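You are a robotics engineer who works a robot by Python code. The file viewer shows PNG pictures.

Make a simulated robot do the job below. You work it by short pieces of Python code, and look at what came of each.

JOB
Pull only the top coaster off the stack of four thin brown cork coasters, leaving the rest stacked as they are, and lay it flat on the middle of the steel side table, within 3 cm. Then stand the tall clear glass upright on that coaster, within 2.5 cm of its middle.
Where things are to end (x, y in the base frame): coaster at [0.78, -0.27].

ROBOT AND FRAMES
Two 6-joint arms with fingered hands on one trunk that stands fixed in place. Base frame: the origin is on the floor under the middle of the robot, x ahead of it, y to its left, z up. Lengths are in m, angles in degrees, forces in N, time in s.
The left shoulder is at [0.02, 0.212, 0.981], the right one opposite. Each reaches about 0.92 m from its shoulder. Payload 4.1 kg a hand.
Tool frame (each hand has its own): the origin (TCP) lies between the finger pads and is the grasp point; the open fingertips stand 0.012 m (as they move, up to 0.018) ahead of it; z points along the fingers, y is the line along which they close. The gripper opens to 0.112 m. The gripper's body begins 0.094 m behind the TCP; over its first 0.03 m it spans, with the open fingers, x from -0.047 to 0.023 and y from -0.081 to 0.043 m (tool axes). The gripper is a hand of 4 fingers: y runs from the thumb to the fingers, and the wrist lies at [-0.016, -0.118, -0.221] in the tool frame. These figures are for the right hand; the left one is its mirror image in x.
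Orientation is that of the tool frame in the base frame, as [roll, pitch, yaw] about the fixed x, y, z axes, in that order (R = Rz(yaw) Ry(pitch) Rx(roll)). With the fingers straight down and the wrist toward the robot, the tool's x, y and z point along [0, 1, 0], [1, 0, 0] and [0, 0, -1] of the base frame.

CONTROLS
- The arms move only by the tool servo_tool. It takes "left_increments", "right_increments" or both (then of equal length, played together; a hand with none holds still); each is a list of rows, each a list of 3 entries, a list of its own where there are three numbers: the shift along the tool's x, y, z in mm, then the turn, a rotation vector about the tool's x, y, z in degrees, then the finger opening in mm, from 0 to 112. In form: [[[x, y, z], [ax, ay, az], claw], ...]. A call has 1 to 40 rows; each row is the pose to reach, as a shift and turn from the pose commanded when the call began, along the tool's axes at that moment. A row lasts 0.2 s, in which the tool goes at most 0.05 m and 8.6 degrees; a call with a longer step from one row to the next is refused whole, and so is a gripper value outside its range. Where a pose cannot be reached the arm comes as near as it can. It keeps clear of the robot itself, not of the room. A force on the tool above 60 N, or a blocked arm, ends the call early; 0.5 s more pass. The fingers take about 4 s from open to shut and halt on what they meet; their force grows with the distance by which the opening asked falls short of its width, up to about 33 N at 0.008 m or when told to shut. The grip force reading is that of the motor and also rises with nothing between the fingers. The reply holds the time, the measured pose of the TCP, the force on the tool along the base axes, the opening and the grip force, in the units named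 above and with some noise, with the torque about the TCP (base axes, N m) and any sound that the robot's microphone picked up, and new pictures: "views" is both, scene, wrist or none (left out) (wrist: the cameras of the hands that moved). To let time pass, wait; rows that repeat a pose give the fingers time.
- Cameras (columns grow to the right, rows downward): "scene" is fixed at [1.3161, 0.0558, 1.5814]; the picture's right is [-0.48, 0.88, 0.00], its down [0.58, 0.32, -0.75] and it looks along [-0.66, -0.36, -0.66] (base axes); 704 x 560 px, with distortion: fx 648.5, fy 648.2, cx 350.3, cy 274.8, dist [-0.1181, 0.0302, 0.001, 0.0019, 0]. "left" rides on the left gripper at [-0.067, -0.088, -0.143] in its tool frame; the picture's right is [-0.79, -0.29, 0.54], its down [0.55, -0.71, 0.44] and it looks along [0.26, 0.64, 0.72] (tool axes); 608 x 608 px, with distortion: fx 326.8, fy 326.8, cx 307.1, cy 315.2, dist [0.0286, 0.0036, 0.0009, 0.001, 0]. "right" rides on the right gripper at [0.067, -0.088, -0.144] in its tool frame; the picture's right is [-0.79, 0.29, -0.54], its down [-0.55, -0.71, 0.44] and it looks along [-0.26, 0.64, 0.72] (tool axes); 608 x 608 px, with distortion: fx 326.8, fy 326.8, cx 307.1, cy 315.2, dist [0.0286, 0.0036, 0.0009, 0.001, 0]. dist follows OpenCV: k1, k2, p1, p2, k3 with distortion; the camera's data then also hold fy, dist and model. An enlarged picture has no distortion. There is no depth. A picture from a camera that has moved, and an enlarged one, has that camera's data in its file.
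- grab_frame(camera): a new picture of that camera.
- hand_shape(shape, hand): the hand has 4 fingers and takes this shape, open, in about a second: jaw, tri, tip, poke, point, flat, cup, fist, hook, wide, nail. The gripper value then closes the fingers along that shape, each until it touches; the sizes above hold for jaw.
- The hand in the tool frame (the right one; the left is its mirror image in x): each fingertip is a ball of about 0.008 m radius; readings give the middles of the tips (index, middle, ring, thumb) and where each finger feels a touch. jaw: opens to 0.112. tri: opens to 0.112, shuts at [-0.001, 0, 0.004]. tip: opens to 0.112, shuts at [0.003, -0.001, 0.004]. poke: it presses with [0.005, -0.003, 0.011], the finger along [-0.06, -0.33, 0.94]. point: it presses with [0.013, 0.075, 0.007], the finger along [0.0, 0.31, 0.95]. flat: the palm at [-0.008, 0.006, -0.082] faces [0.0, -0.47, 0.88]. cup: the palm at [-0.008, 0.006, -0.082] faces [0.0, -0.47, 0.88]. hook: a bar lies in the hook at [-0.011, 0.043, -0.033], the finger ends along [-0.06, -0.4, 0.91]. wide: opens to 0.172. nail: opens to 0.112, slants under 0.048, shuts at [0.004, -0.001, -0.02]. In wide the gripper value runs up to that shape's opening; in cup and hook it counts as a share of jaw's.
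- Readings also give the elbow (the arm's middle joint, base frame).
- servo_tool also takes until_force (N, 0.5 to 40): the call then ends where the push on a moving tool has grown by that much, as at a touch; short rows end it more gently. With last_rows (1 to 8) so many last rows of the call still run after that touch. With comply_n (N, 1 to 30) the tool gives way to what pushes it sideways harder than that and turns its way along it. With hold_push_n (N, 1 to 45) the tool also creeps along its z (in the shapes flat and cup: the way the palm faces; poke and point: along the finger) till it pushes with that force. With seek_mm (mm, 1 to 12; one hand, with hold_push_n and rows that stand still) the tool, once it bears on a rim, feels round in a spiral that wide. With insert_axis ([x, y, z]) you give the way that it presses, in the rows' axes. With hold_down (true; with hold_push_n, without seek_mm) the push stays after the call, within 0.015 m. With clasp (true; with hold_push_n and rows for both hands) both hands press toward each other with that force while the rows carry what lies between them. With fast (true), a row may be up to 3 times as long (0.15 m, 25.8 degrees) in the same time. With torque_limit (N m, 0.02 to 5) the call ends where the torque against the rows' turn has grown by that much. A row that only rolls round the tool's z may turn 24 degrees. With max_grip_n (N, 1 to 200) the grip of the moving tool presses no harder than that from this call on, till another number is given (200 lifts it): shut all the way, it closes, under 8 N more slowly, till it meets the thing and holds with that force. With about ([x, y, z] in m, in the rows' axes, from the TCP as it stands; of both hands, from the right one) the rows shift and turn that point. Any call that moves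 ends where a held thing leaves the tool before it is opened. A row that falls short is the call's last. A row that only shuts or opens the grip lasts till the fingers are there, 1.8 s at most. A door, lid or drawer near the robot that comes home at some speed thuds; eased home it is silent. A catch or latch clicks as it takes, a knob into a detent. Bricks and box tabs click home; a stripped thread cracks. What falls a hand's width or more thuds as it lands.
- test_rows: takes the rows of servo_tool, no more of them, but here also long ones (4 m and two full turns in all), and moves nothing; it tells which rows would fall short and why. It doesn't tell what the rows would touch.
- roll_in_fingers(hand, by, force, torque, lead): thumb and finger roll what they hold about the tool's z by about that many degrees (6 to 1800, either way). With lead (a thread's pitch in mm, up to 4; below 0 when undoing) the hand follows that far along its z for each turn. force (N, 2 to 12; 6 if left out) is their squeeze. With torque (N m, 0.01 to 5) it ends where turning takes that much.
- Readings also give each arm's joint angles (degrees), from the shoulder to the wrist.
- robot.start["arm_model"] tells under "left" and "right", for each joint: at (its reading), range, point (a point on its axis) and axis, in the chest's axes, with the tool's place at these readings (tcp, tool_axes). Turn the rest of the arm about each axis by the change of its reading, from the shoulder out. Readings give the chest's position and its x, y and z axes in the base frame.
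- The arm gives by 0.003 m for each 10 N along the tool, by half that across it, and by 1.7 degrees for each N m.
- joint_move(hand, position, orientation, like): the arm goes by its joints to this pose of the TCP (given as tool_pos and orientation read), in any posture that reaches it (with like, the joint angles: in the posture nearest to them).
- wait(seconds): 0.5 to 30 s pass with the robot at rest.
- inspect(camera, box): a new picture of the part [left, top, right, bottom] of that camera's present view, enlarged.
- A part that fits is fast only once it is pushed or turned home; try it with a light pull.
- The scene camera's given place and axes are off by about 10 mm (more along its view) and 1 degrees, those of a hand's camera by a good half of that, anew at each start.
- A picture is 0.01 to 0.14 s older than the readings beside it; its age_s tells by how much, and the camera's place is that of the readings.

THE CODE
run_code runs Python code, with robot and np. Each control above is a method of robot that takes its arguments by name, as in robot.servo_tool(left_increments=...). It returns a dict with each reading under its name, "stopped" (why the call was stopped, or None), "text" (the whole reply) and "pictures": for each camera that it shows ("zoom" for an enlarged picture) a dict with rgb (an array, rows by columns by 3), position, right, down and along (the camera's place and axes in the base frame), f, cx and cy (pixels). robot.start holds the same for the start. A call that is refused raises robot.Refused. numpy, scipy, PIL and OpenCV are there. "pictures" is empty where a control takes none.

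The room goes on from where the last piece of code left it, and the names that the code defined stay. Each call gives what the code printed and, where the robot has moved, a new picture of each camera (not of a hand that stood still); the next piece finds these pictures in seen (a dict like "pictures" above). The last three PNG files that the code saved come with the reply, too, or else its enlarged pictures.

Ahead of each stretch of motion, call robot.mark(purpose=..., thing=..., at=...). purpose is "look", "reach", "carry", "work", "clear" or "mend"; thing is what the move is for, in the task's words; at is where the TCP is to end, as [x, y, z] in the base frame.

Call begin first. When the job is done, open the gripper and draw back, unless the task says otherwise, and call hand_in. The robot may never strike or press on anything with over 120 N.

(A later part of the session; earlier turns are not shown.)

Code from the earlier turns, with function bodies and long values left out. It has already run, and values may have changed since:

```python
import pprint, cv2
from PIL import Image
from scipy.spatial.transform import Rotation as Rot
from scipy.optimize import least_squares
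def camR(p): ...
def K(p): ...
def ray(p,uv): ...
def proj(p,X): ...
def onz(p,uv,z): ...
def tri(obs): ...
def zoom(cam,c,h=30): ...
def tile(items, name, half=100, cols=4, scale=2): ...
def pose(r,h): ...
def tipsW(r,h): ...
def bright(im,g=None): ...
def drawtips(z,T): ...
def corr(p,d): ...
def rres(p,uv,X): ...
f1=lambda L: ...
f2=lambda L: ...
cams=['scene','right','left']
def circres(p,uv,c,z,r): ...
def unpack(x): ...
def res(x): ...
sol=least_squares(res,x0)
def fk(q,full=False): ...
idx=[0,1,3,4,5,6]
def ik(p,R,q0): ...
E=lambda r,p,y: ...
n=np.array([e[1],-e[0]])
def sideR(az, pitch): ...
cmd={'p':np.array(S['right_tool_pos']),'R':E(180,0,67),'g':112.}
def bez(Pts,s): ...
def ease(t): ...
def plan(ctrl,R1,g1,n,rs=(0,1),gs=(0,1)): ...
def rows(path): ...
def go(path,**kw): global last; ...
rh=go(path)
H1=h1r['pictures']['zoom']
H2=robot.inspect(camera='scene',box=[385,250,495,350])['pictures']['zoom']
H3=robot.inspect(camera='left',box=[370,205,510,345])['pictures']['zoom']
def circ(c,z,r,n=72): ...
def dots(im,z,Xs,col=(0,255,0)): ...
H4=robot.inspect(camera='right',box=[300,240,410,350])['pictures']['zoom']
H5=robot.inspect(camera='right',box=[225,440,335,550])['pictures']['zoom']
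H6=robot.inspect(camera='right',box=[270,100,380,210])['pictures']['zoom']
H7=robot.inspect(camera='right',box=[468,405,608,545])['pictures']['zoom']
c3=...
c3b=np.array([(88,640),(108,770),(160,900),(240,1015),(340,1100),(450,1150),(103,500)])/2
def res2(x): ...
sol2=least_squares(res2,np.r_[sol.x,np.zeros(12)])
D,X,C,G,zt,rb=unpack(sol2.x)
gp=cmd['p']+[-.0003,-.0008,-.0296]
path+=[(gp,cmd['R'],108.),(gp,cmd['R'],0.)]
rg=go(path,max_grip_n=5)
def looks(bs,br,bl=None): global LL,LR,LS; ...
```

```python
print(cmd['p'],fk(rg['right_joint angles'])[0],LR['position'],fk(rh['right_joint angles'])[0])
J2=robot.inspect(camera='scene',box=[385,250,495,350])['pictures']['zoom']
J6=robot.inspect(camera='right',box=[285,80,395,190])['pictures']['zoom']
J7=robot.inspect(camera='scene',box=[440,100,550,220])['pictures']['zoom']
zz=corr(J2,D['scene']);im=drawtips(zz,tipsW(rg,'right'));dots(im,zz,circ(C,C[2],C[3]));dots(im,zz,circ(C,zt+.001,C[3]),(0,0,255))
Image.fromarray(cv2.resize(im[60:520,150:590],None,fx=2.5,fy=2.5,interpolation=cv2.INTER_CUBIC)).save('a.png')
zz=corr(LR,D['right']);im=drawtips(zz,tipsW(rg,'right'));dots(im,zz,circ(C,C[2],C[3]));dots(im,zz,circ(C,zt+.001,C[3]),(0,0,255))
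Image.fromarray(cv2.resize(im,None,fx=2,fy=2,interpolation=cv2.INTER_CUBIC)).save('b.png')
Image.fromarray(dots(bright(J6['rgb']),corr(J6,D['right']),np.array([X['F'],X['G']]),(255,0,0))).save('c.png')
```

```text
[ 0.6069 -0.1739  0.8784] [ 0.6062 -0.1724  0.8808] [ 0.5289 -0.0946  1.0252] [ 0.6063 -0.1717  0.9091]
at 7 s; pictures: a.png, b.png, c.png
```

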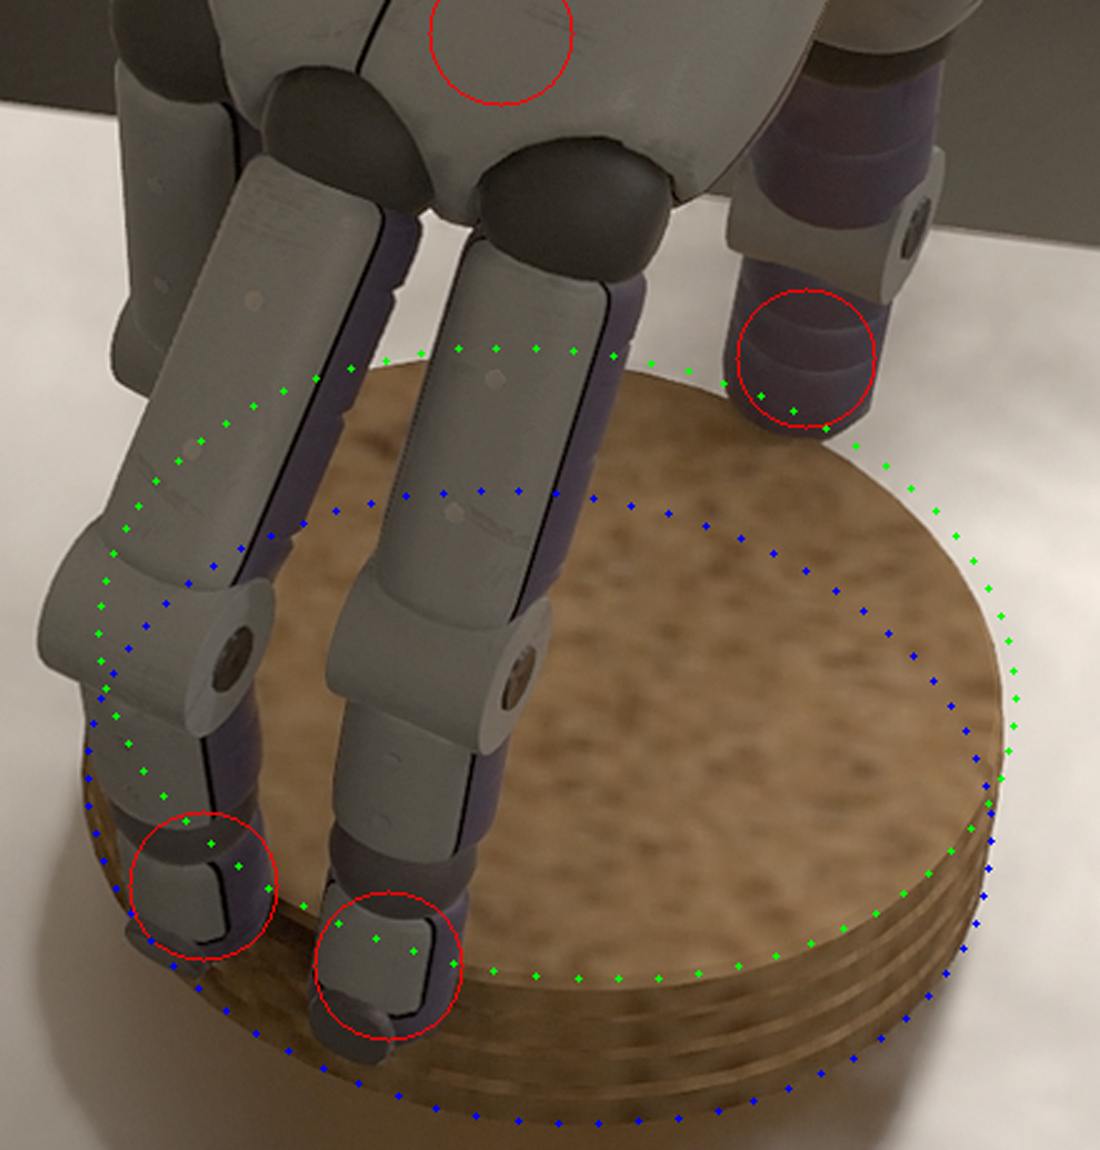

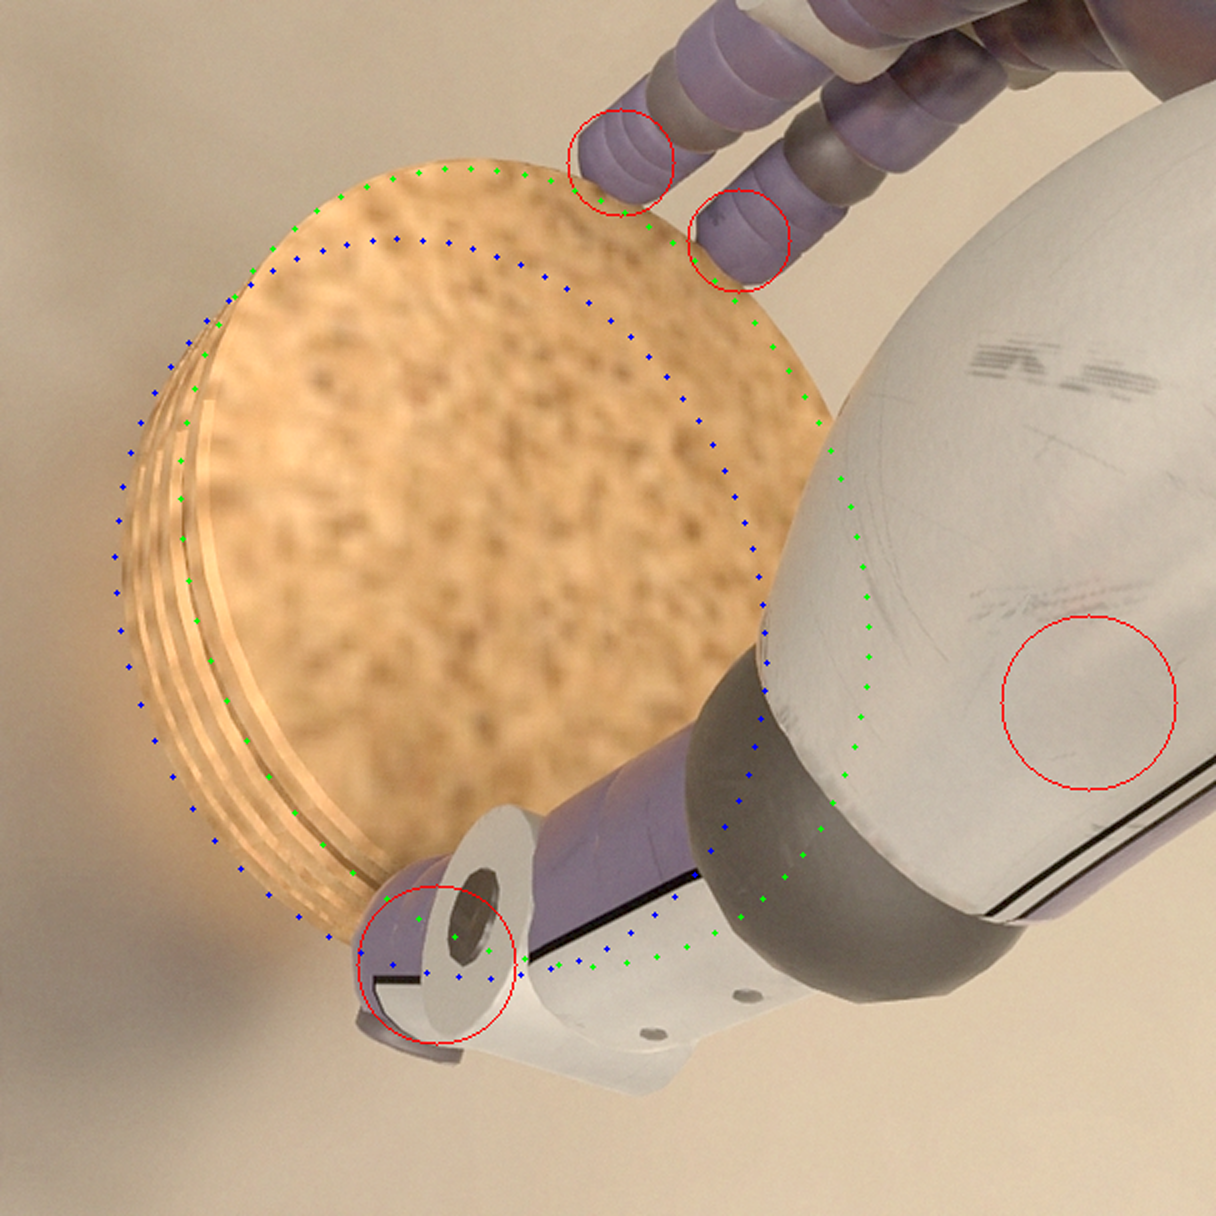

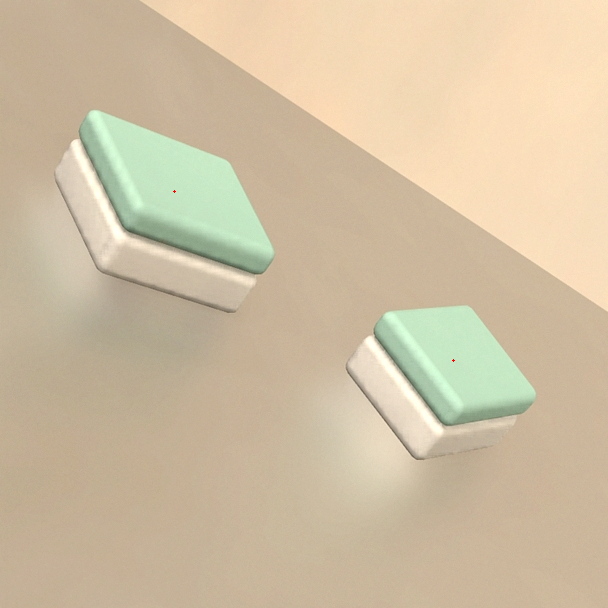

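```python
gp2=gp+[0,0,-.0024];Rg=cmd['R']@Rot.from_rotvec([-np.radians(.68),0,0]).as_matrix()
robot.mark(purpose='mend',thing='top coaster',at=gp2.tolist())
rg2=go([(gp,cmd['R'],107.),(gp2,Rg,107.),(gp2,Rg,107.),(gp2,Rg,0.)],max_grip_n=3.5)
looks([390,260,495,350],[180,260,460,540],[375,235,490,350])
```

```text
clock: 9.8
right_tool_pos: [0.6062, -0.1732, 0.8772]
right_orientation: [179.4, -0.1, 82.0]
right_ft_force: [0.1, 0.3, 0.5]
right_mean force: [-0.02, -0.05, -0.04]
right_torque: [0.03, 0.0, -0.01]
right_opening: 0.0915
right_gripper_force: 3.7
right_shape: tri
right_fingertips: [[0.0111, 0.056, 0.0042], [-0.0105, 0.057, 0.0043], [-0.0267, -0.0239, -0.0526], [0.0007, -0.0552, 0.0034]]
right_touch: [[0.0098, 0.0489, 0.0041], [-0.0114, 0.049, 0.0039], -, [-0.0002, -0.0479, 0.0026]]
right_joint angles: [-7.6, 34.7, 0.0, 114.0, -103.1, 26.0, 104.5]
right_elbow: [0.26, -0.2803, 1.2604]
right joints allow a turn about the tool's z of: [80.0, -20.0]
at 10 s; pictures: scene, right, a.png, b.png, c.png
```

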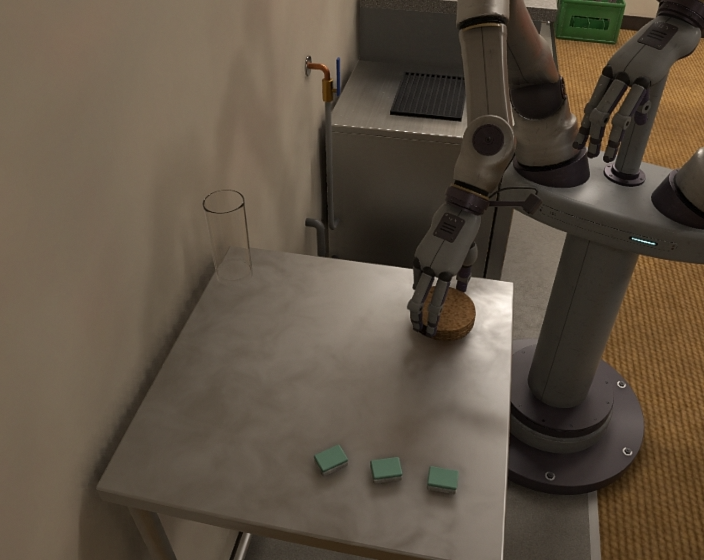

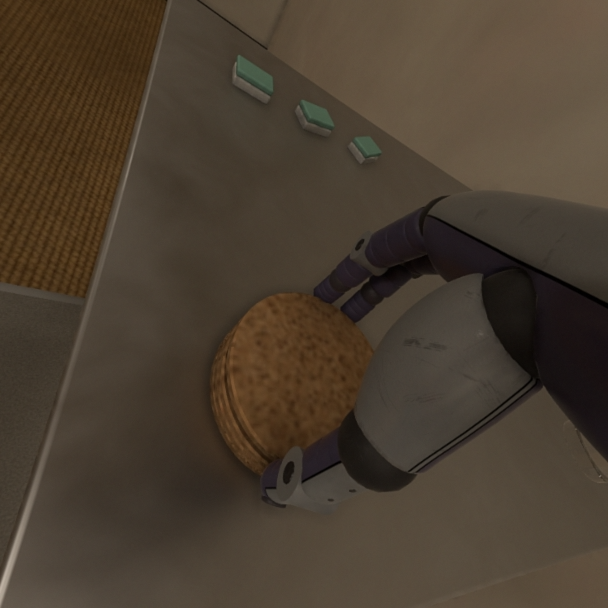

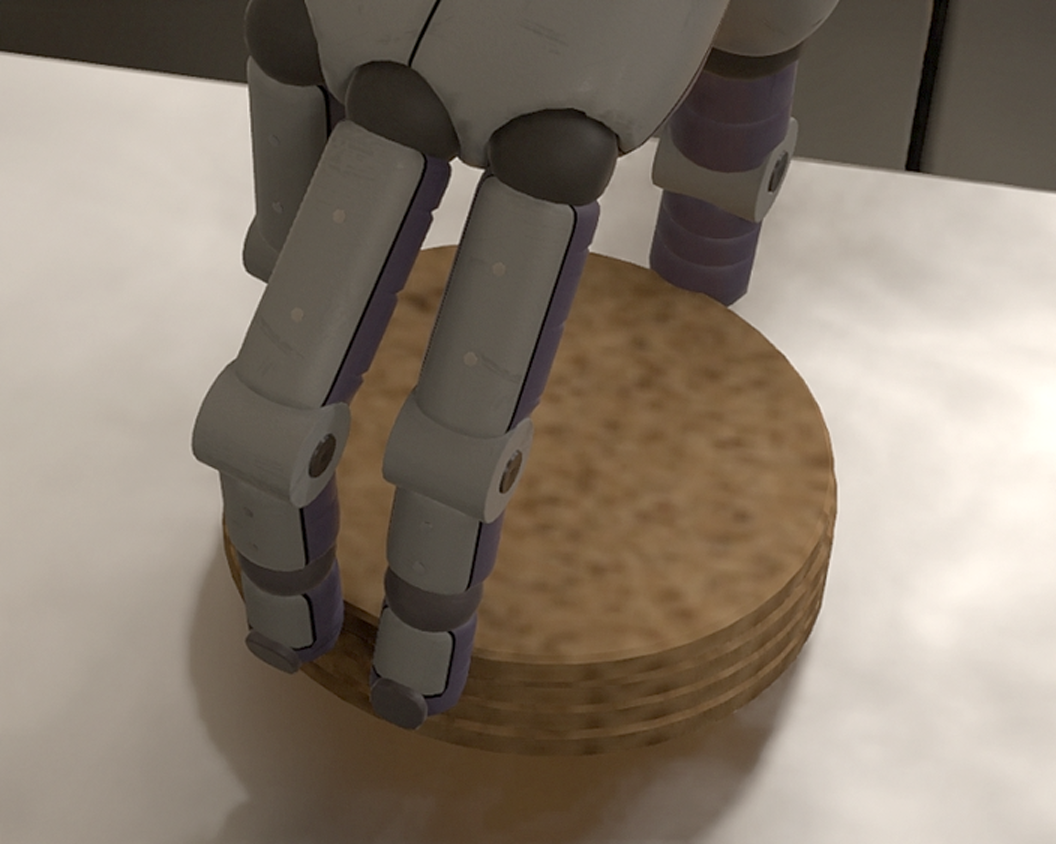

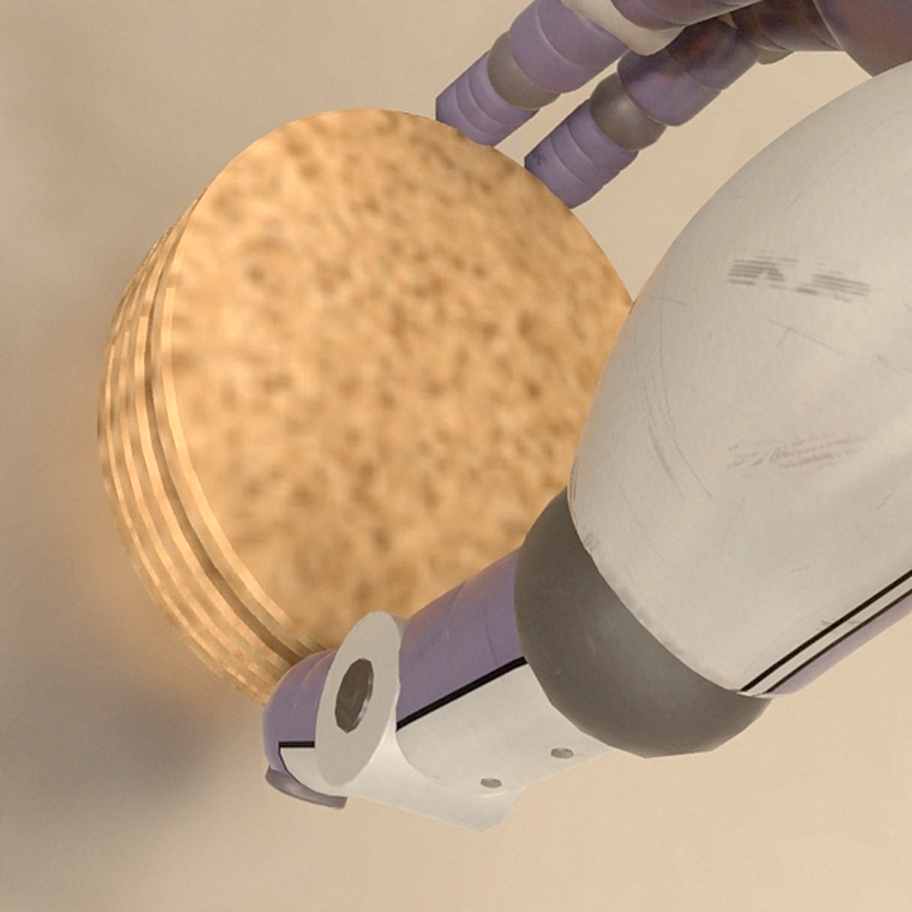

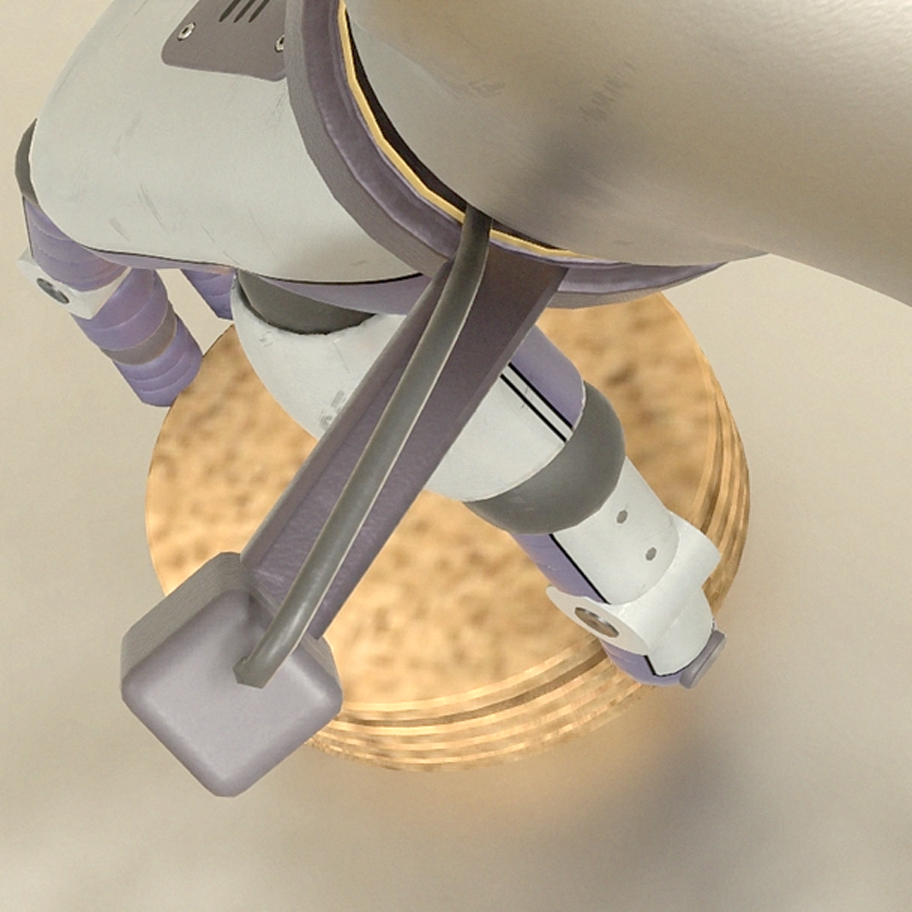

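```python
robot.mark(purpose='carry',thing='top coaster',at=[.78,-.27,.862])
rl=go(plan([gp2+[.002,-.001,.024]],Rg,0,4))
looks([390,250,505,350],[180,260,460,540],[375,225,500,350])
```

```text
clock: 10.9
right_tool_pos: [0.6091, -0.1735, 0.9012]
right_orientation: [179.4, -0.2, 82.0]
right_ft_force: [1.1, -0.6, 0.2]
right_torque: [-0.01, 0.02, -0.02]
right_opening: 0.0919
right_gripper_force: 3.3
right_shape: tri
right_fingertips: [[0.0111, 0.056, 0.0042], [-0.0106, 0.0562, 0.0046], [-0.0261, -0.023, -0.0565], [0.0007, -0.0552, 0.0034]]
right_touch: [[0.01, 0.0491, 0.0041], [-0.0113, 0.0495, 0.0036], -, [-0.0006, -0.0475, 0.003]]
right_joint angles: [-9.6, 32.9, 0.0, 112.1, -94.0, 26.5, 96.2]
right_elbow: [0.2507, -0.2791, 1.2701]
right joints allow a turn about the tool's z of: [40.0, -20.0]
at 11 s; pictures: scene, right, a.png, b.png, c.png
```

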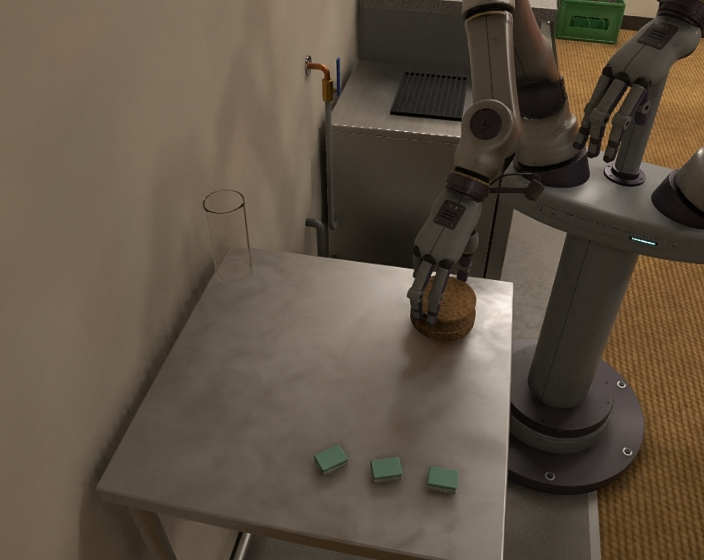

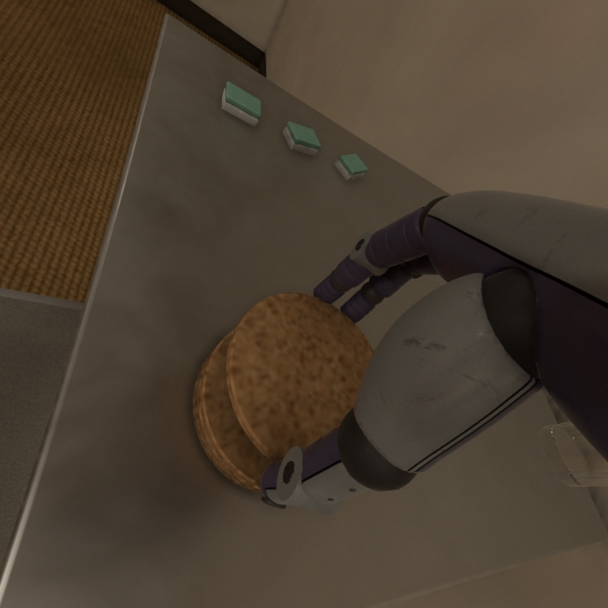

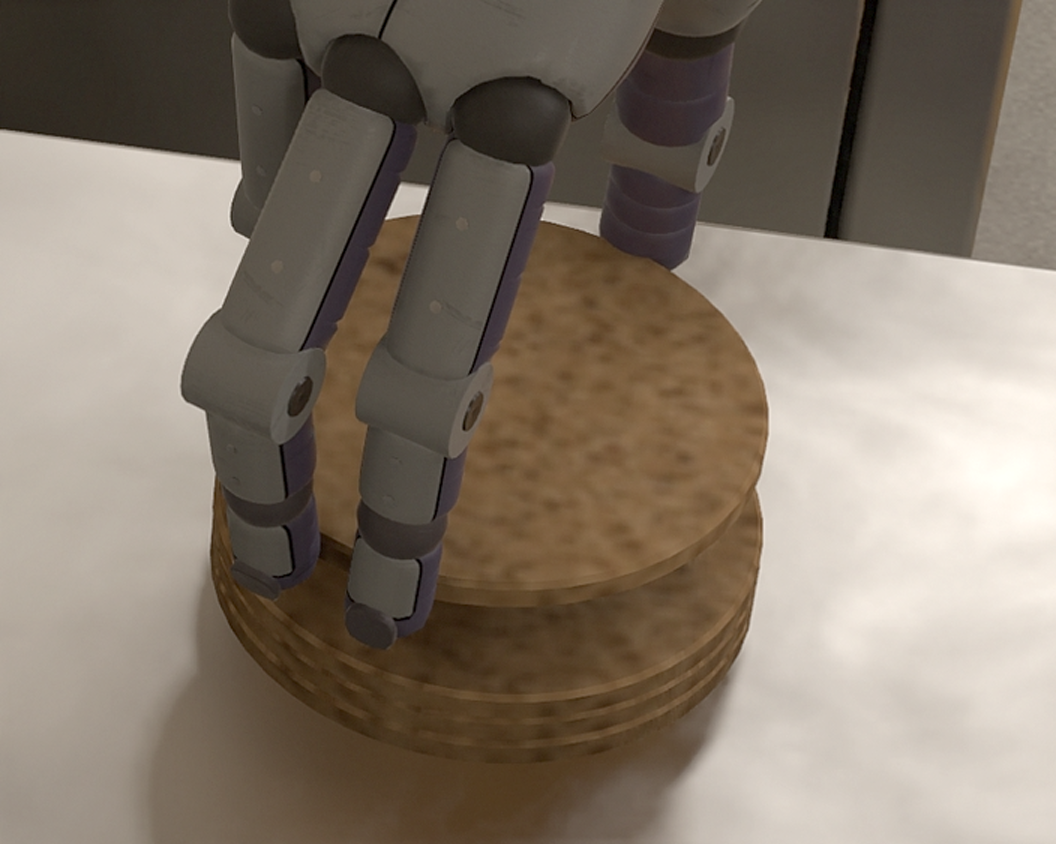

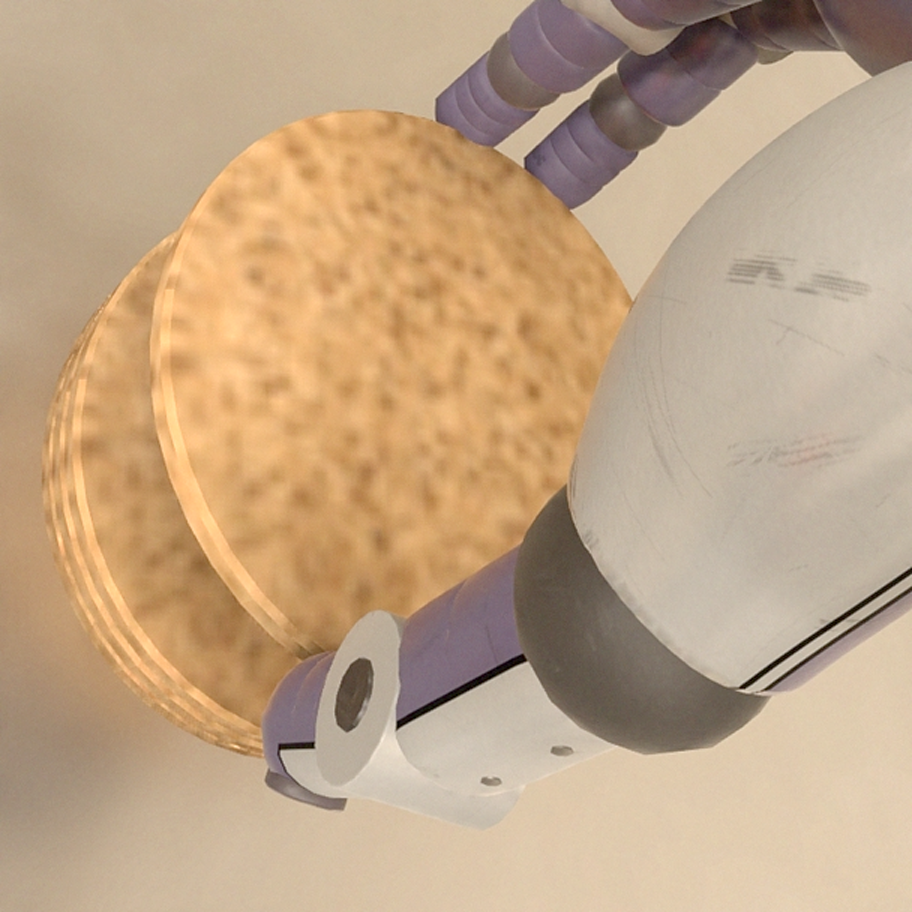

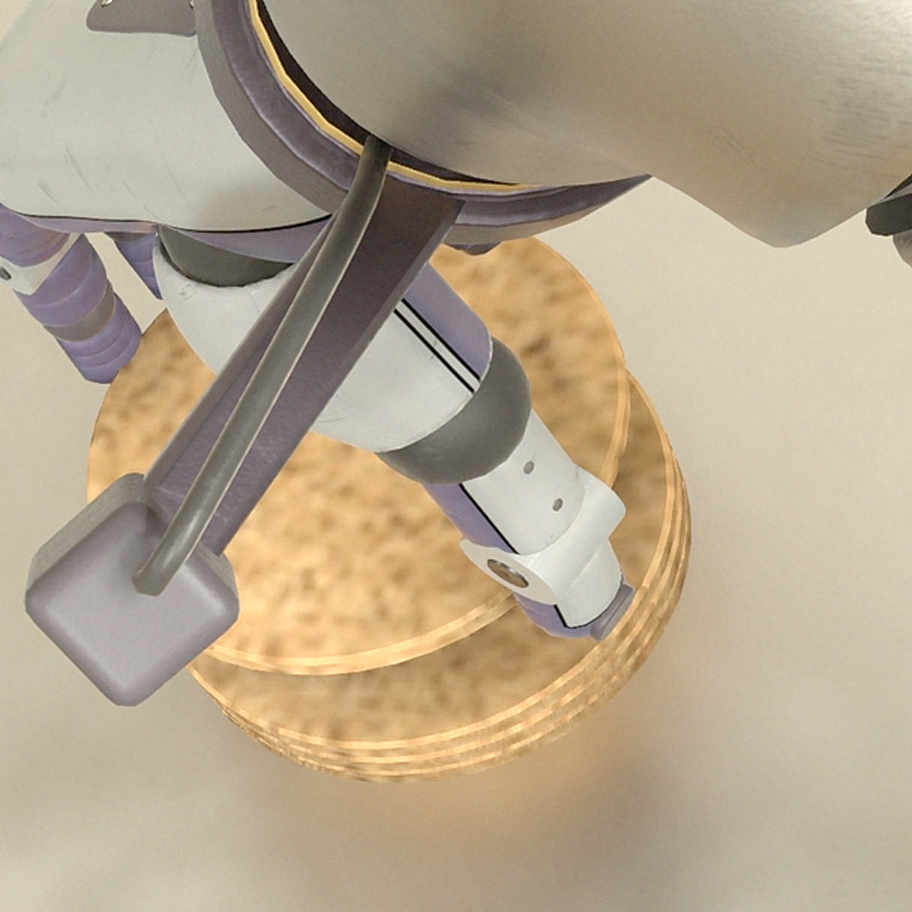

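```python
Rp=Rot.from_euler('z',-7,degrees=True).as_matrix()@Rg
pp=np.array([.780,-.2705,.8620])
path=plan([[.70,-.225,.915],[.78,-.2705,.915],[.78,-.2705,.89],pp],Rp,0,12,rs=(0,.8))
for p,R,g in path: print(p, round(np.linalg.norm((p+R@[0,-.056,0])[:2]-C[:2]),3))
t=robot.test_rows(right_increments=rows(path))['text'];print(t)
assert t.startswith('every row')
rp=go(path)
looks([270,320,385,420],[180,260,460,540],[330,140,440,250])
```

```text
[ 0.6127 -0.177   0.9006] 0.049
[ 0.6233 -0.1828  0.9022] 0.038
[ 0.6392 -0.1916  0.9044] 0.024
[ 0.6592 -0.2027  0.9067] 0.019
[ 0.682  -0.2154  0.9084] 0.037
[ 0.7062 -0.2289  0.9091] 0.062
[ 0.7303 -0.2424  0.9078] 0.089
[ 0.7527 -0.2551  0.9035] 0.114
[ 0.7707 -0.2652  0.8938] 0.135
[ 0.7789 -0.2699  0.8785] 0.144
[ 0.78   -0.2705  0.8664] 0.145
[ 0.78   -0.2705  0.862 ] 0.145
every row is in reach
right fingertips at the last pose, as now bent (base frame): [[0.836, -0.273, 0.859], [0.831, -0.295, 0.859], [0.75, -0.29, 0.918], [0.727, -0.255, 0.859]]
clock: 13.7
right_tool_pos: [0.7788, -0.2707, 0.8633]
right_orientation: [179.0, -0.2, 74.9]
right_ft_force: [-0.3, 0.2, -0.1]
right_torque: [0.01, 0.0, 0.0]
right_opening: 0.0919
right_gripper_force: 3.6
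right_shape: tri
right_fingertips: [[0.0111, 0.056, 0.0042], [-0.0106, 0.0562, 0.0046], [-0.0261, -0.023, -0.0565], [0.0007, -0.0552, 0.0034]]
right_touch: [[0.0096, 0.0493, 0.004], [-0.0104, 0.0502, 0.0041], -, [-0.0008, -0.0478, 0.0031]]
right_joint angles: [-3.4, 62.1, 0.0, 50.5, -47.3, 38.1, 42.4]
right_elbow: [0.365, -0.2397, 1.1185]
right joints allow a turn about the tool's z of: [30.0, -20.0]
at 14 s; pictures: scene, right, a.png, b.png, c.png
```

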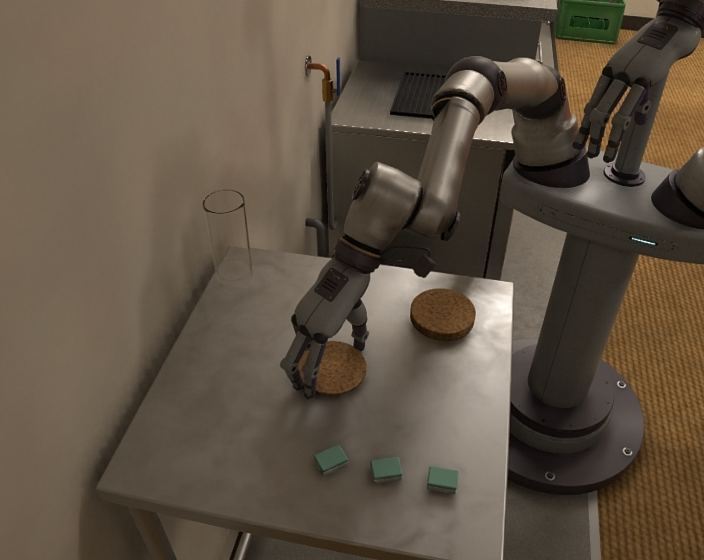

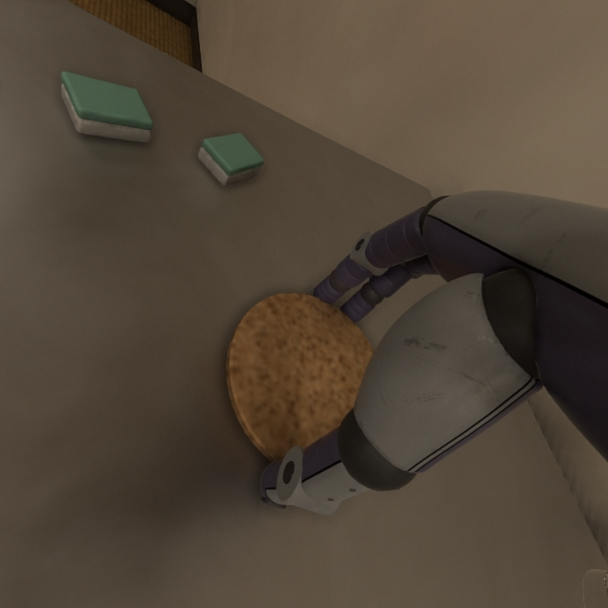

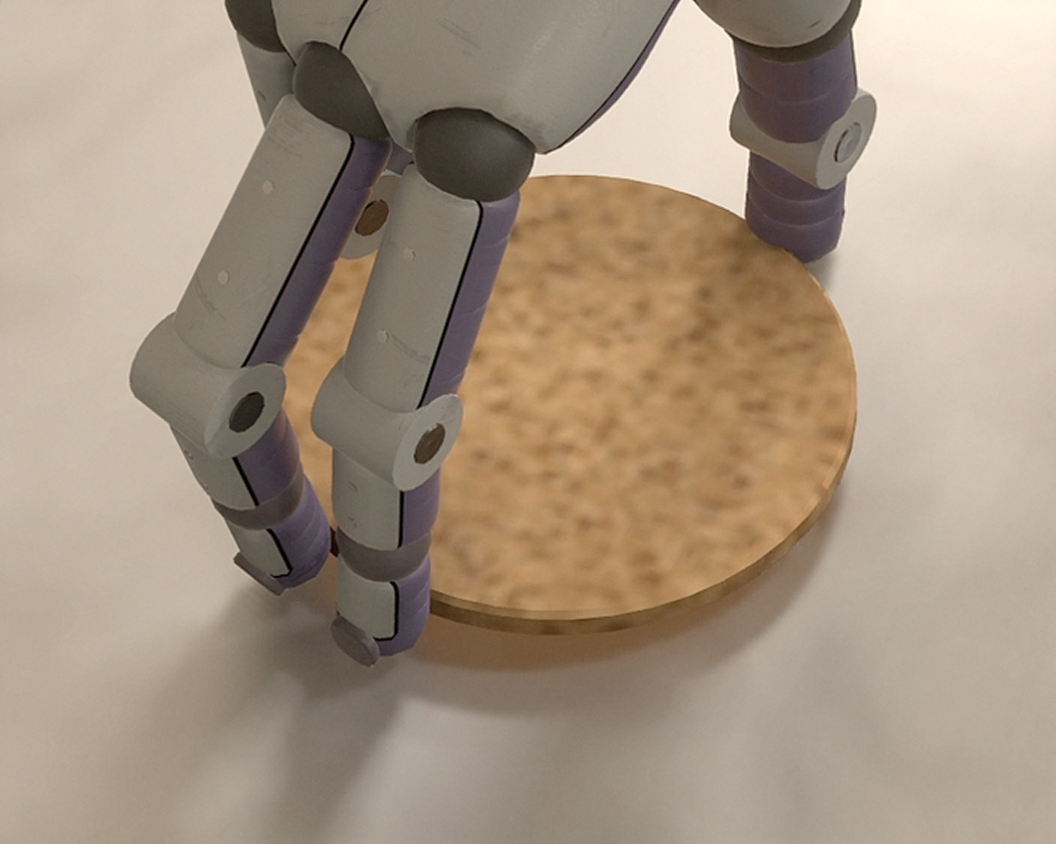

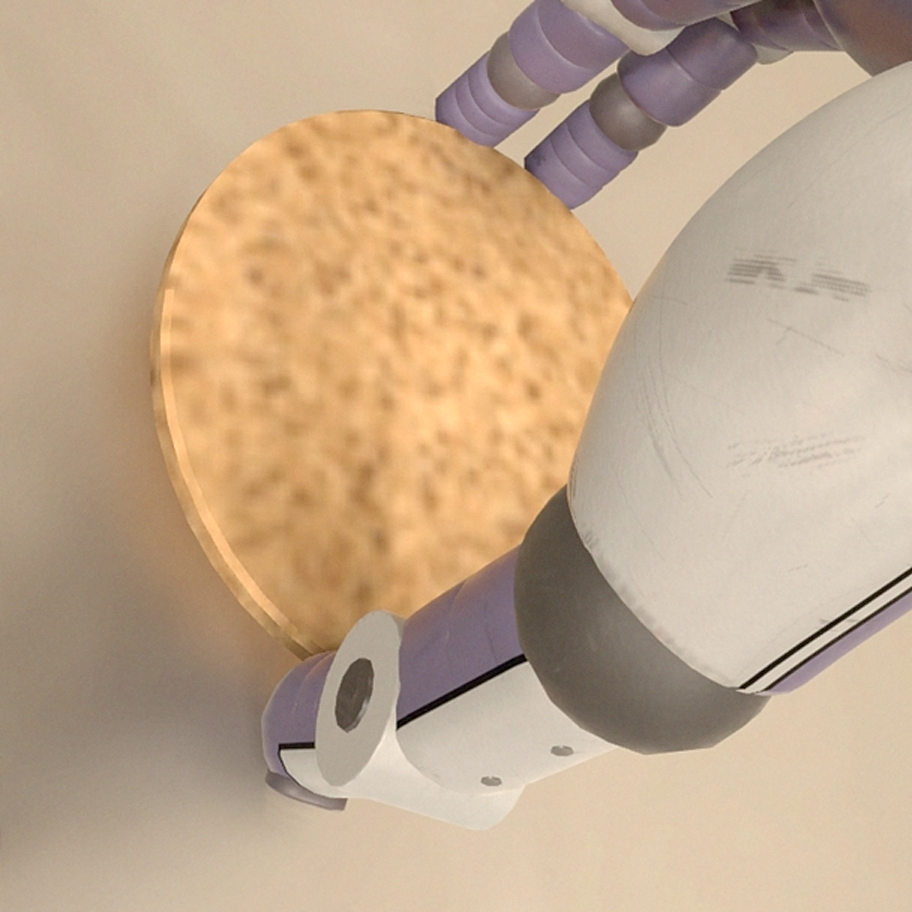

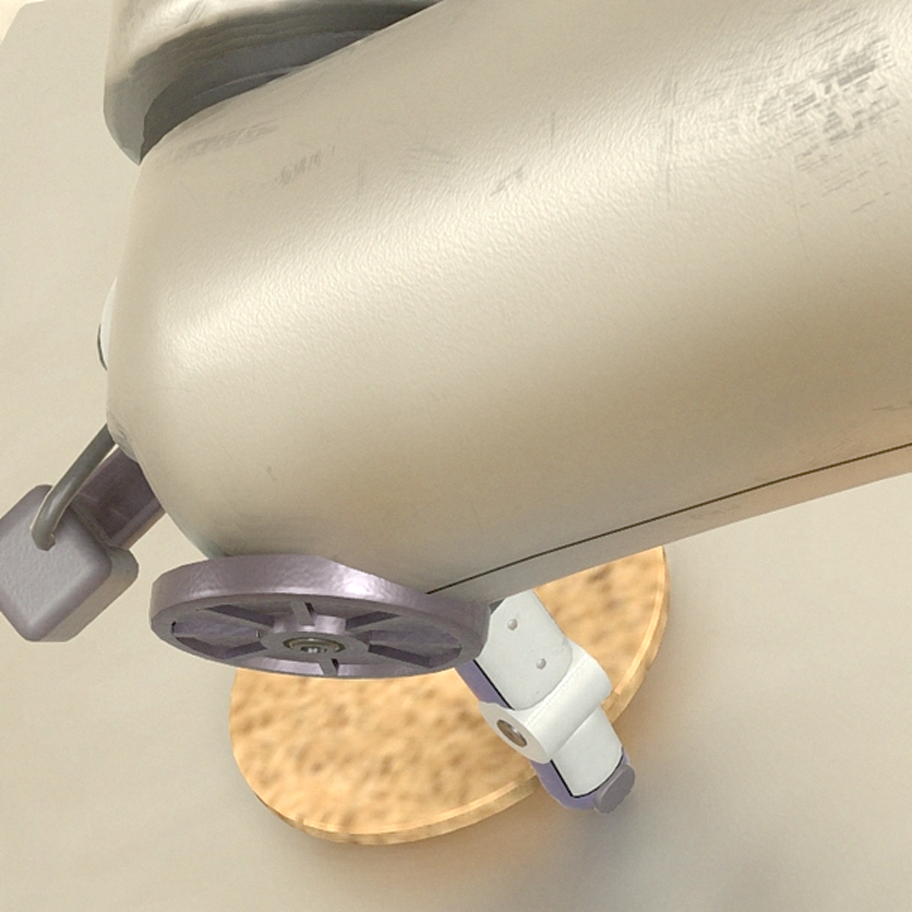

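```python
def topR(yaw,tau): return E(180,0,yaw)@Rot.from_euler('y',tau,degrees=True).as_matrix()
qn=np.array(rp['right_joint angles'])
hull=np.array([[x,y,z] for x in (-.052,.026) for y in (-.06,.05) for z in (-.142,-.035)]+[[x,y,z] for x in (-.022,.022) for y,z in ((.064,.012),(.078,-.045),(-.064,.012))])
for tau in (-15,-25,-35,-45):
    for yaw in (80,90,100,110):
        R=topR(yaw,tau);o=[]
        for p in ([.677,-.519,.972],np.array([.677,-.519,1.03])):
            q,er=ik(np.array(p),R,qn);o.append((q[idx].round(0).astype(int).tolist(),round(float(er),1)))
        print('pick',tau,yaw,o,'wall',round(.062-((hull@R.T)[:,:2]@n).max(),3))
    for yaw in (90,100,110,120,130):
        R=topR(yaw,tau);o=[]
        for p in ([.78,-.27,.978],[.78,-.27,1.0]):
            q,er=ik(np.array(p),R,qn);o.append((q[idx].round(0).astype(int).tolist(),round(float(er),1)))
        print('   place',tau,yaw,o)
```

```text
pick -15 80 [([11, 43, 56, -40, 42, 8], 0.0), ([9, 46, 38, -34, 55, -1], 0.0)] wall 0.003
pick -15 90 [([13, 43, 53, -28, 42, -11], 0.0), ([11, 46, 34, -24, 56, -17], 0.0)] wall 0.008
pick -15 100 [([14, 44, 46, -16, 46, -30], 0.0), ([12, 51, 19, -14, 66, -34], 0.0)] wall 0.015
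pick -15 110 [([16, 47, 36, -5, 54, -47], 0.0), ([14, 52, 14, -6, 69, -47], 5.4)] wall 0.017
   place -15 90 [([-9, 66, 22, -40, 59, 8], 5.9), ([-10, 65, 22, -40, 59, 8], 10.1)]
   place -15 100 [([-8, 66, 20, -32, 58, -6], 4.3), ([-9, 64, 20, -32, 58, -6], 8.5)]
   place -15 110 [([-7, 65, 18, -23, 58, -20], 5.3), ([-8, 63, 18, -23, 58, -20], 9.4)]
   place -15 120 [([-5, 65, 16, -14, 59, -34], 8.6), ([-6, 63, 16, -15, 60, -34], 12.7)]
   place -15 130 [([-4, 64, 14, -6, 61, -47], 14.1), ([-5, 63, 15, -7, 62, -47], 18.1)]
pick -25 80 [([10, 41, 66, -61, 40, 22], 0.0), ([7, 42, 53, -51, 49, 10], 0.0)] wall 0.011
pick -25 90 [([11, 39, 68, -53, 33, 8], 0.0), ([8, 40, 55, -43, 44, -4], 0.0)] wall 0.017
pick -25 100 [([12, 38, 66, -38, 31, -14], 0.0), ([10, 39, 53, -31, 42, -22], 0.0)] wall 0.024
pick -25 110 [([14, 39, 59, -19, 34, -39], 0.0), ([12, 40, 47, -17, 46, -42], 0.0)] wall 0.026
   place -25 90 [([-11, 68, 23, -51, 60, 11], 3.1), ([-12, 67, 23, -51, 60, 10], 7.1)]
   place -25 100 [([-10, 61, 37, -48, 50, 5], 0.0), ([-11, 65, 22, -43, 58, -3], 1.3)]
   place -25 110 [([-9, 57, 42, -40, 44, -7], 0.0), ([-10, 60, 32, -37, 51, -13], 0.0)]
   place -25 120 [([-7, 56, 40, -28, 43, -25], 0.0), ([-8, 59, 31, -26, 50, -29], 0.0)]
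   place -25 130 [([-6, 58, 32, -15, 48, -45], 0.0), ([-6, 63, 16, -14, 59, -47], 0.6)]
pick -35 80 [([9, 41, 73, -78, 42, 34], 0.0), ([6, 41, 62, -68, 48, 21], 0.0)] wall 0.011
pick -35 90 [([11, 38, 78, -80, 32, 29], 0.0), ([8, 37, 69, -65, 39, 13], 0.0)] wall 0.02
pick -35 100 [([13, 35, 81, -76, 23, 18], 0.0), ([9, 34, 71, -57, 31, -1], 0.0)] wall 0.03
pick -35 110 [([14, 34, 80, -57, 17, -7], 0.0), ([11, 33, 69, -39, 28, -25], 0.0)] wall 0.033
   place -35 90 [([-13, 71, 24, -62, 61, 13], 0.6), ([-14, 69, 24, -61, 62, 12], 4.3)]
   place -35 100 [([-11, 58, 51, -66, 47, 19], 0.0), ([-12, 59, 45, -62, 50, 13], 0.0)]
   place -35 110 [([-9, 53, 60, -65, 37, 13], 0.0), ([-10, 53, 55, -60, 40, 7], 0.0)]
   place -35 120 [([-8, 50, 63, -58, 29, -1], 0.0), ([-9, 50, 58, -52, 33, -7], 0.0)]
   place -35 130 [([-7, 49, 61, -39, 26, -26], 0.0), ([-8, 49, 56, -35, 31, -31], 0.0)]
pick -45 80 [([8, 42, 77, -92, 47, 42], 0.0), ([5, 41, 69, -83, 50, 30], 0.0)] wall 0.012
pick -45 90 [([11, 38, 84, -100, 37, 43], 0.0), ([8, 36, 78, -87, 39, 29], 0.0)] wall 0.021
pick -45 100 [([15, 35, 88, -108, 26, 44], 0.0), ([11, 32, 83, -89, 29, 25], 0.0)] wall 0.031
pick -45 110 [([19, 32, 90, -118, 14, 46], 0.0), ([14, 30, 85, -86, 18, 16], 0.0)] wall 0.034
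   place -45 90 [([-14, 69, 35, -75, 61, 21], 0.0), ([-14, 72, 25, -71, 64, 13], 1.9)]
   place -45 100 [([-11, 58, 58, -83, 48, 29], 0.0), ([-12, 58, 54, -79, 50, 24], 0.0)]
   place -45 110 [([-9, 52, 69, -89, 38, 30], 0.0), ([-10, 51, 66, -84, 39, 24], 0.0)]
   place -45 120 [([-6, 48, 76, -93, 27, 28], 0.0), ([-7, 47, 73, -86, 28, 21], 0.0)]
   place -45 130 [([-3, 45, 79, -95, 16, 22], 0.0), ([-5, 44, 76, -83, 18, 11], 0.0)]
at 14 s; pictures: none, as the robot has not moved
```

```python
RG=topR(103,-30)
pG=np.array([G[0],G[1],.968])-RG@[0,0,.004]+[.0005,-.0007,0]
lift=[(pp,Rp,108.)]
g0=cmd['g'];cmd['g']=108.
pathG=plan([pp+[-.005,0,.13],np.array([.66,-.34,1.05]),pG-RG[:,2]*.10,pG-RG[:,2]*.06,pG],RG,90,18,rs=(.12,.72),gs=(.36,.38))
cmd['g']=g0
def handpts(g):
    h=g/2000+.008
    return np.array([[.011,h,.004],[-.011,h,.004],[0,-h,.003],[.011,h+.004,-.02],[-.011,h+.004,-.02],[0,-h,-.02],[-.027,-.02,-.04],[-.035,.03,-.04],[.067,-.088,-.144]])
def dglass(W):
    r=np.linalg.norm(W[:,:2]-G[:2],axis=1)-.0322;return np.hypot(np.maximum(r,0),np.maximum(W[:,2]-1.0,0))-.008
q=qn
for p,R,g in pathG:
    q,er=ik(p,R,q);W=p+handpts(g)@R.T
    print(p,g,q[idx].round(0),round(er,1),'glass',dglass(W).min().round(3),'wall',(.062-.008-((W[:,:2]-G[:2])@n).max()).round(3))
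print(robot.test_rows(right_increments=rows(pathG))['text'])
```

```text
[ 0.7798 -0.2705  0.8656] 108.0 [ -3.  62.  49. -47.  39.  41.] 0.0 glass 0.2 wall 0.217
[ 0.779  -0.2708  0.8757] 108.0 [ -4.  62.  49. -45.  40.  40.] 0.0 glass 0.199 wall 0.217
[ 0.7765 -0.2721  0.8914] 108.0 [ -4.  61.  48. -44.  42.  38.] 0.0 glass 0.197 wall 0.217
[ 0.7715 -0.2752  0.9114] 108.0 [ -5.  59.  49. -45.  43.  36.] 0.0 glass 0.194 wall 0.217
[ 0.7631 -0.2815  0.934 ] 108.0 [ -6.  56.  51. -46.  43.  33.] 0.0 glass 0.186 wall 0.216
[ 0.7512 -0.292   0.9575] 108.0 [ -6.  52.  56. -48.  43.  30.] 0.0 glass 0.175 wall 0.213
[ 0.7367 -0.3073  0.9799] 90.0 [ -6.  47.  61. -50.  42.  27.] 0.0 glass 0.16 wall 0.206
[ 0.7209 -0.3274  0.9997] 90.0 [ -5.  43.  66. -52.  41.  23.] 0.0 glass 0.145 wall 0.196
[ 0.7054 -0.352   1.0157] 90.0 [ -4.  39.  70. -54.  39.  19.] 0.0 glass 0.124 wall 0.182
[ 0.6918 -0.3801  1.0271] 90.0 [ -2.  35.  74. -55.  37.  14.] 0.0 glass 0.098 wall 0.163
[ 0.6811 -0.41    1.033 ] 90.0 [  0.  33.  76. -55.  35.   8.] 0.0 glass 0.074 wall 0.14
[ 0.6743 -0.44    1.0325] 90.0 [  3.  32.  76. -54.  33.   3.] 0.0 glass 0.053 wall 0.115
[ 0.6716 -0.467   1.0252] 90.0 [  6.  32.  75. -51.  31.  -2.] 0.0 glass 0.035 wall 0.09
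[ 0.672  -0.4881  1.0119] 90.0 [  8.  33.  74. -49.  29.  -5.] 0.0 glass 0.02 wall 0.07
[ 0.6738 -0.5021  0.9965] 90.0 [ 10.  34.  74. -49.  27.  -6.] 0.0 glass 0.014 wall 0.056
[ 0.6755 -0.5107  0.9833] 90.0 [ 12.  35.  74. -49.  26.  -7.] 0.0 glass 0.013 wall 0.047
[ 0.6766 -0.5158  0.9746] 90.0 [ 12.  36.  74. -50.  25.  -6.] 0.0 glass 0.012 wall 0.042
[ 0.677  -0.5175  0.9715] 90.0 [ 13.  36.  74. -50.  24.  -6.] 0.0 glass 0.012 wall 0.04
every row is in reach
right fingertips at the last pose, as now bent (base frame): [[0.729, -0.497, 0.963], [0.734, -0.515, 0.974], [0.653, -0.517, 1.034], [0.624, -0.531, 0.969]]
at 14 s; pictures: scene
```

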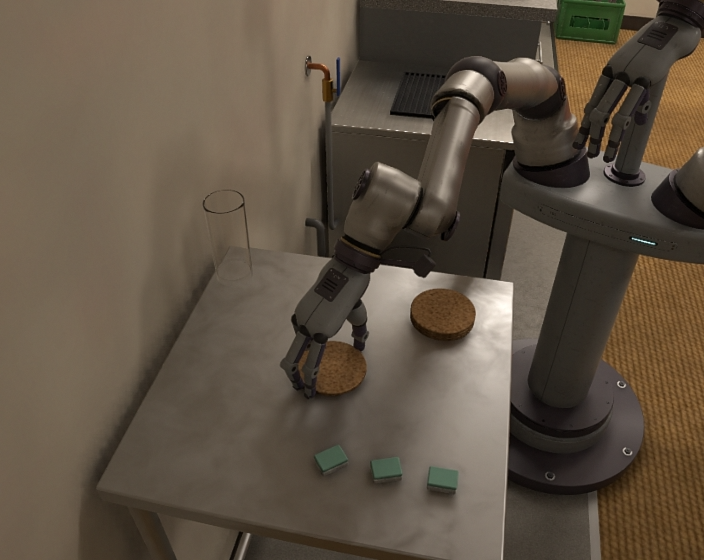

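```python
robot.mark(purpose='clear',thing='top coaster',at=pp.tolist())
ro=go([(pp,Rp,109.)])
tch=ro.get('right_touch');print(tch)
assert ro['right_opening']>.102 and (tch is None or not any(isinstance(t,list) for t in tch))
pathG=plan([pp+[-.005,0,.13],np.array([.66,-.34,1.05]),pG-RG[:,2]*.10,pG-RG[:,2]*.06,pG],RG,93,18,rs=(.12,.72),gs=(.36,.38))
robot.mark(purpose='reach',thing='tall clear glass',at=pG.tolist())
ra=go(pathG)
looks([160,140,320,295],[160,240,480,560])
LC=robot.inspect(camera='scene',box=[280,270,490,410])['pictures']['zoom']
Image.fromarray(dots(bright(LC['rgb']),corr(LC,D['scene']),np.r_[circ([.78,-.27],.8553,.0498),circ(C,.8674,.0498)])).save('c.png')
```

```text
clock: 15.3
right_tool_pos: [0.7788, -0.2705, 0.8635]
right_orientation: [179.0, -0.2, 74.9]
right_ft_force: [0.1, 1.0, 0.0]
right_mean force: [0.09, 0.13, 0.04]
right_torque: [0.0, -0.01, -0.03]
right_opening: 0.1058
right_gripper_force: 0.1
right_shape: tri
right_fingertips: [[0.0121, 0.0616, 0.0032], [-0.0113, 0.0622, 0.0043], [-0.0268, -0.022, -0.0458], [0.0003, -0.0632, 0.002]]
right_joint angles: [-3.4, 62.1, 0.0, 50.5, -47.3, 38.1, 42.4]
right_elbow: [0.365, -0.2397, 1.1185]
right joints allow a turn about the tool's z of: [30.0, -20.0]
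None
clock: 19.4
right_tool_pos: [0.6784, -0.5153, 0.9844]
right_orientation: [177.1, 29.2, 101.7]
right_ft_force: [-0.7, 0.3, 19.5]
right_torque: [0.94, -0.7, -0.02]
right_opening: 0.089
right_gripper_force: 0.1
right_shape: tri
right_fingertips: [[0.0108, 0.0509, 0.0047], [-0.0117, 0.0518, 0.0026], [-0.0271, -0.0218, -0.0445], [-0.0001, -0.0557, 0.0031]]
right_touch: [[0.0184, 0.0509, -0.0365], [-0.0163, 0.0536, 0.0112], -, -]
right_joint angles: [12.6, 35.2, 0.0, 73.6, -47.1, 23.1, -7.8]
right_elbow: [0.258, -0.3589, 1.2257]
right joints allow a turn about the tool's z of: [0.0, 0.0]
at 20 s; pictures: scene, right, a.png, b.png, c.png
```

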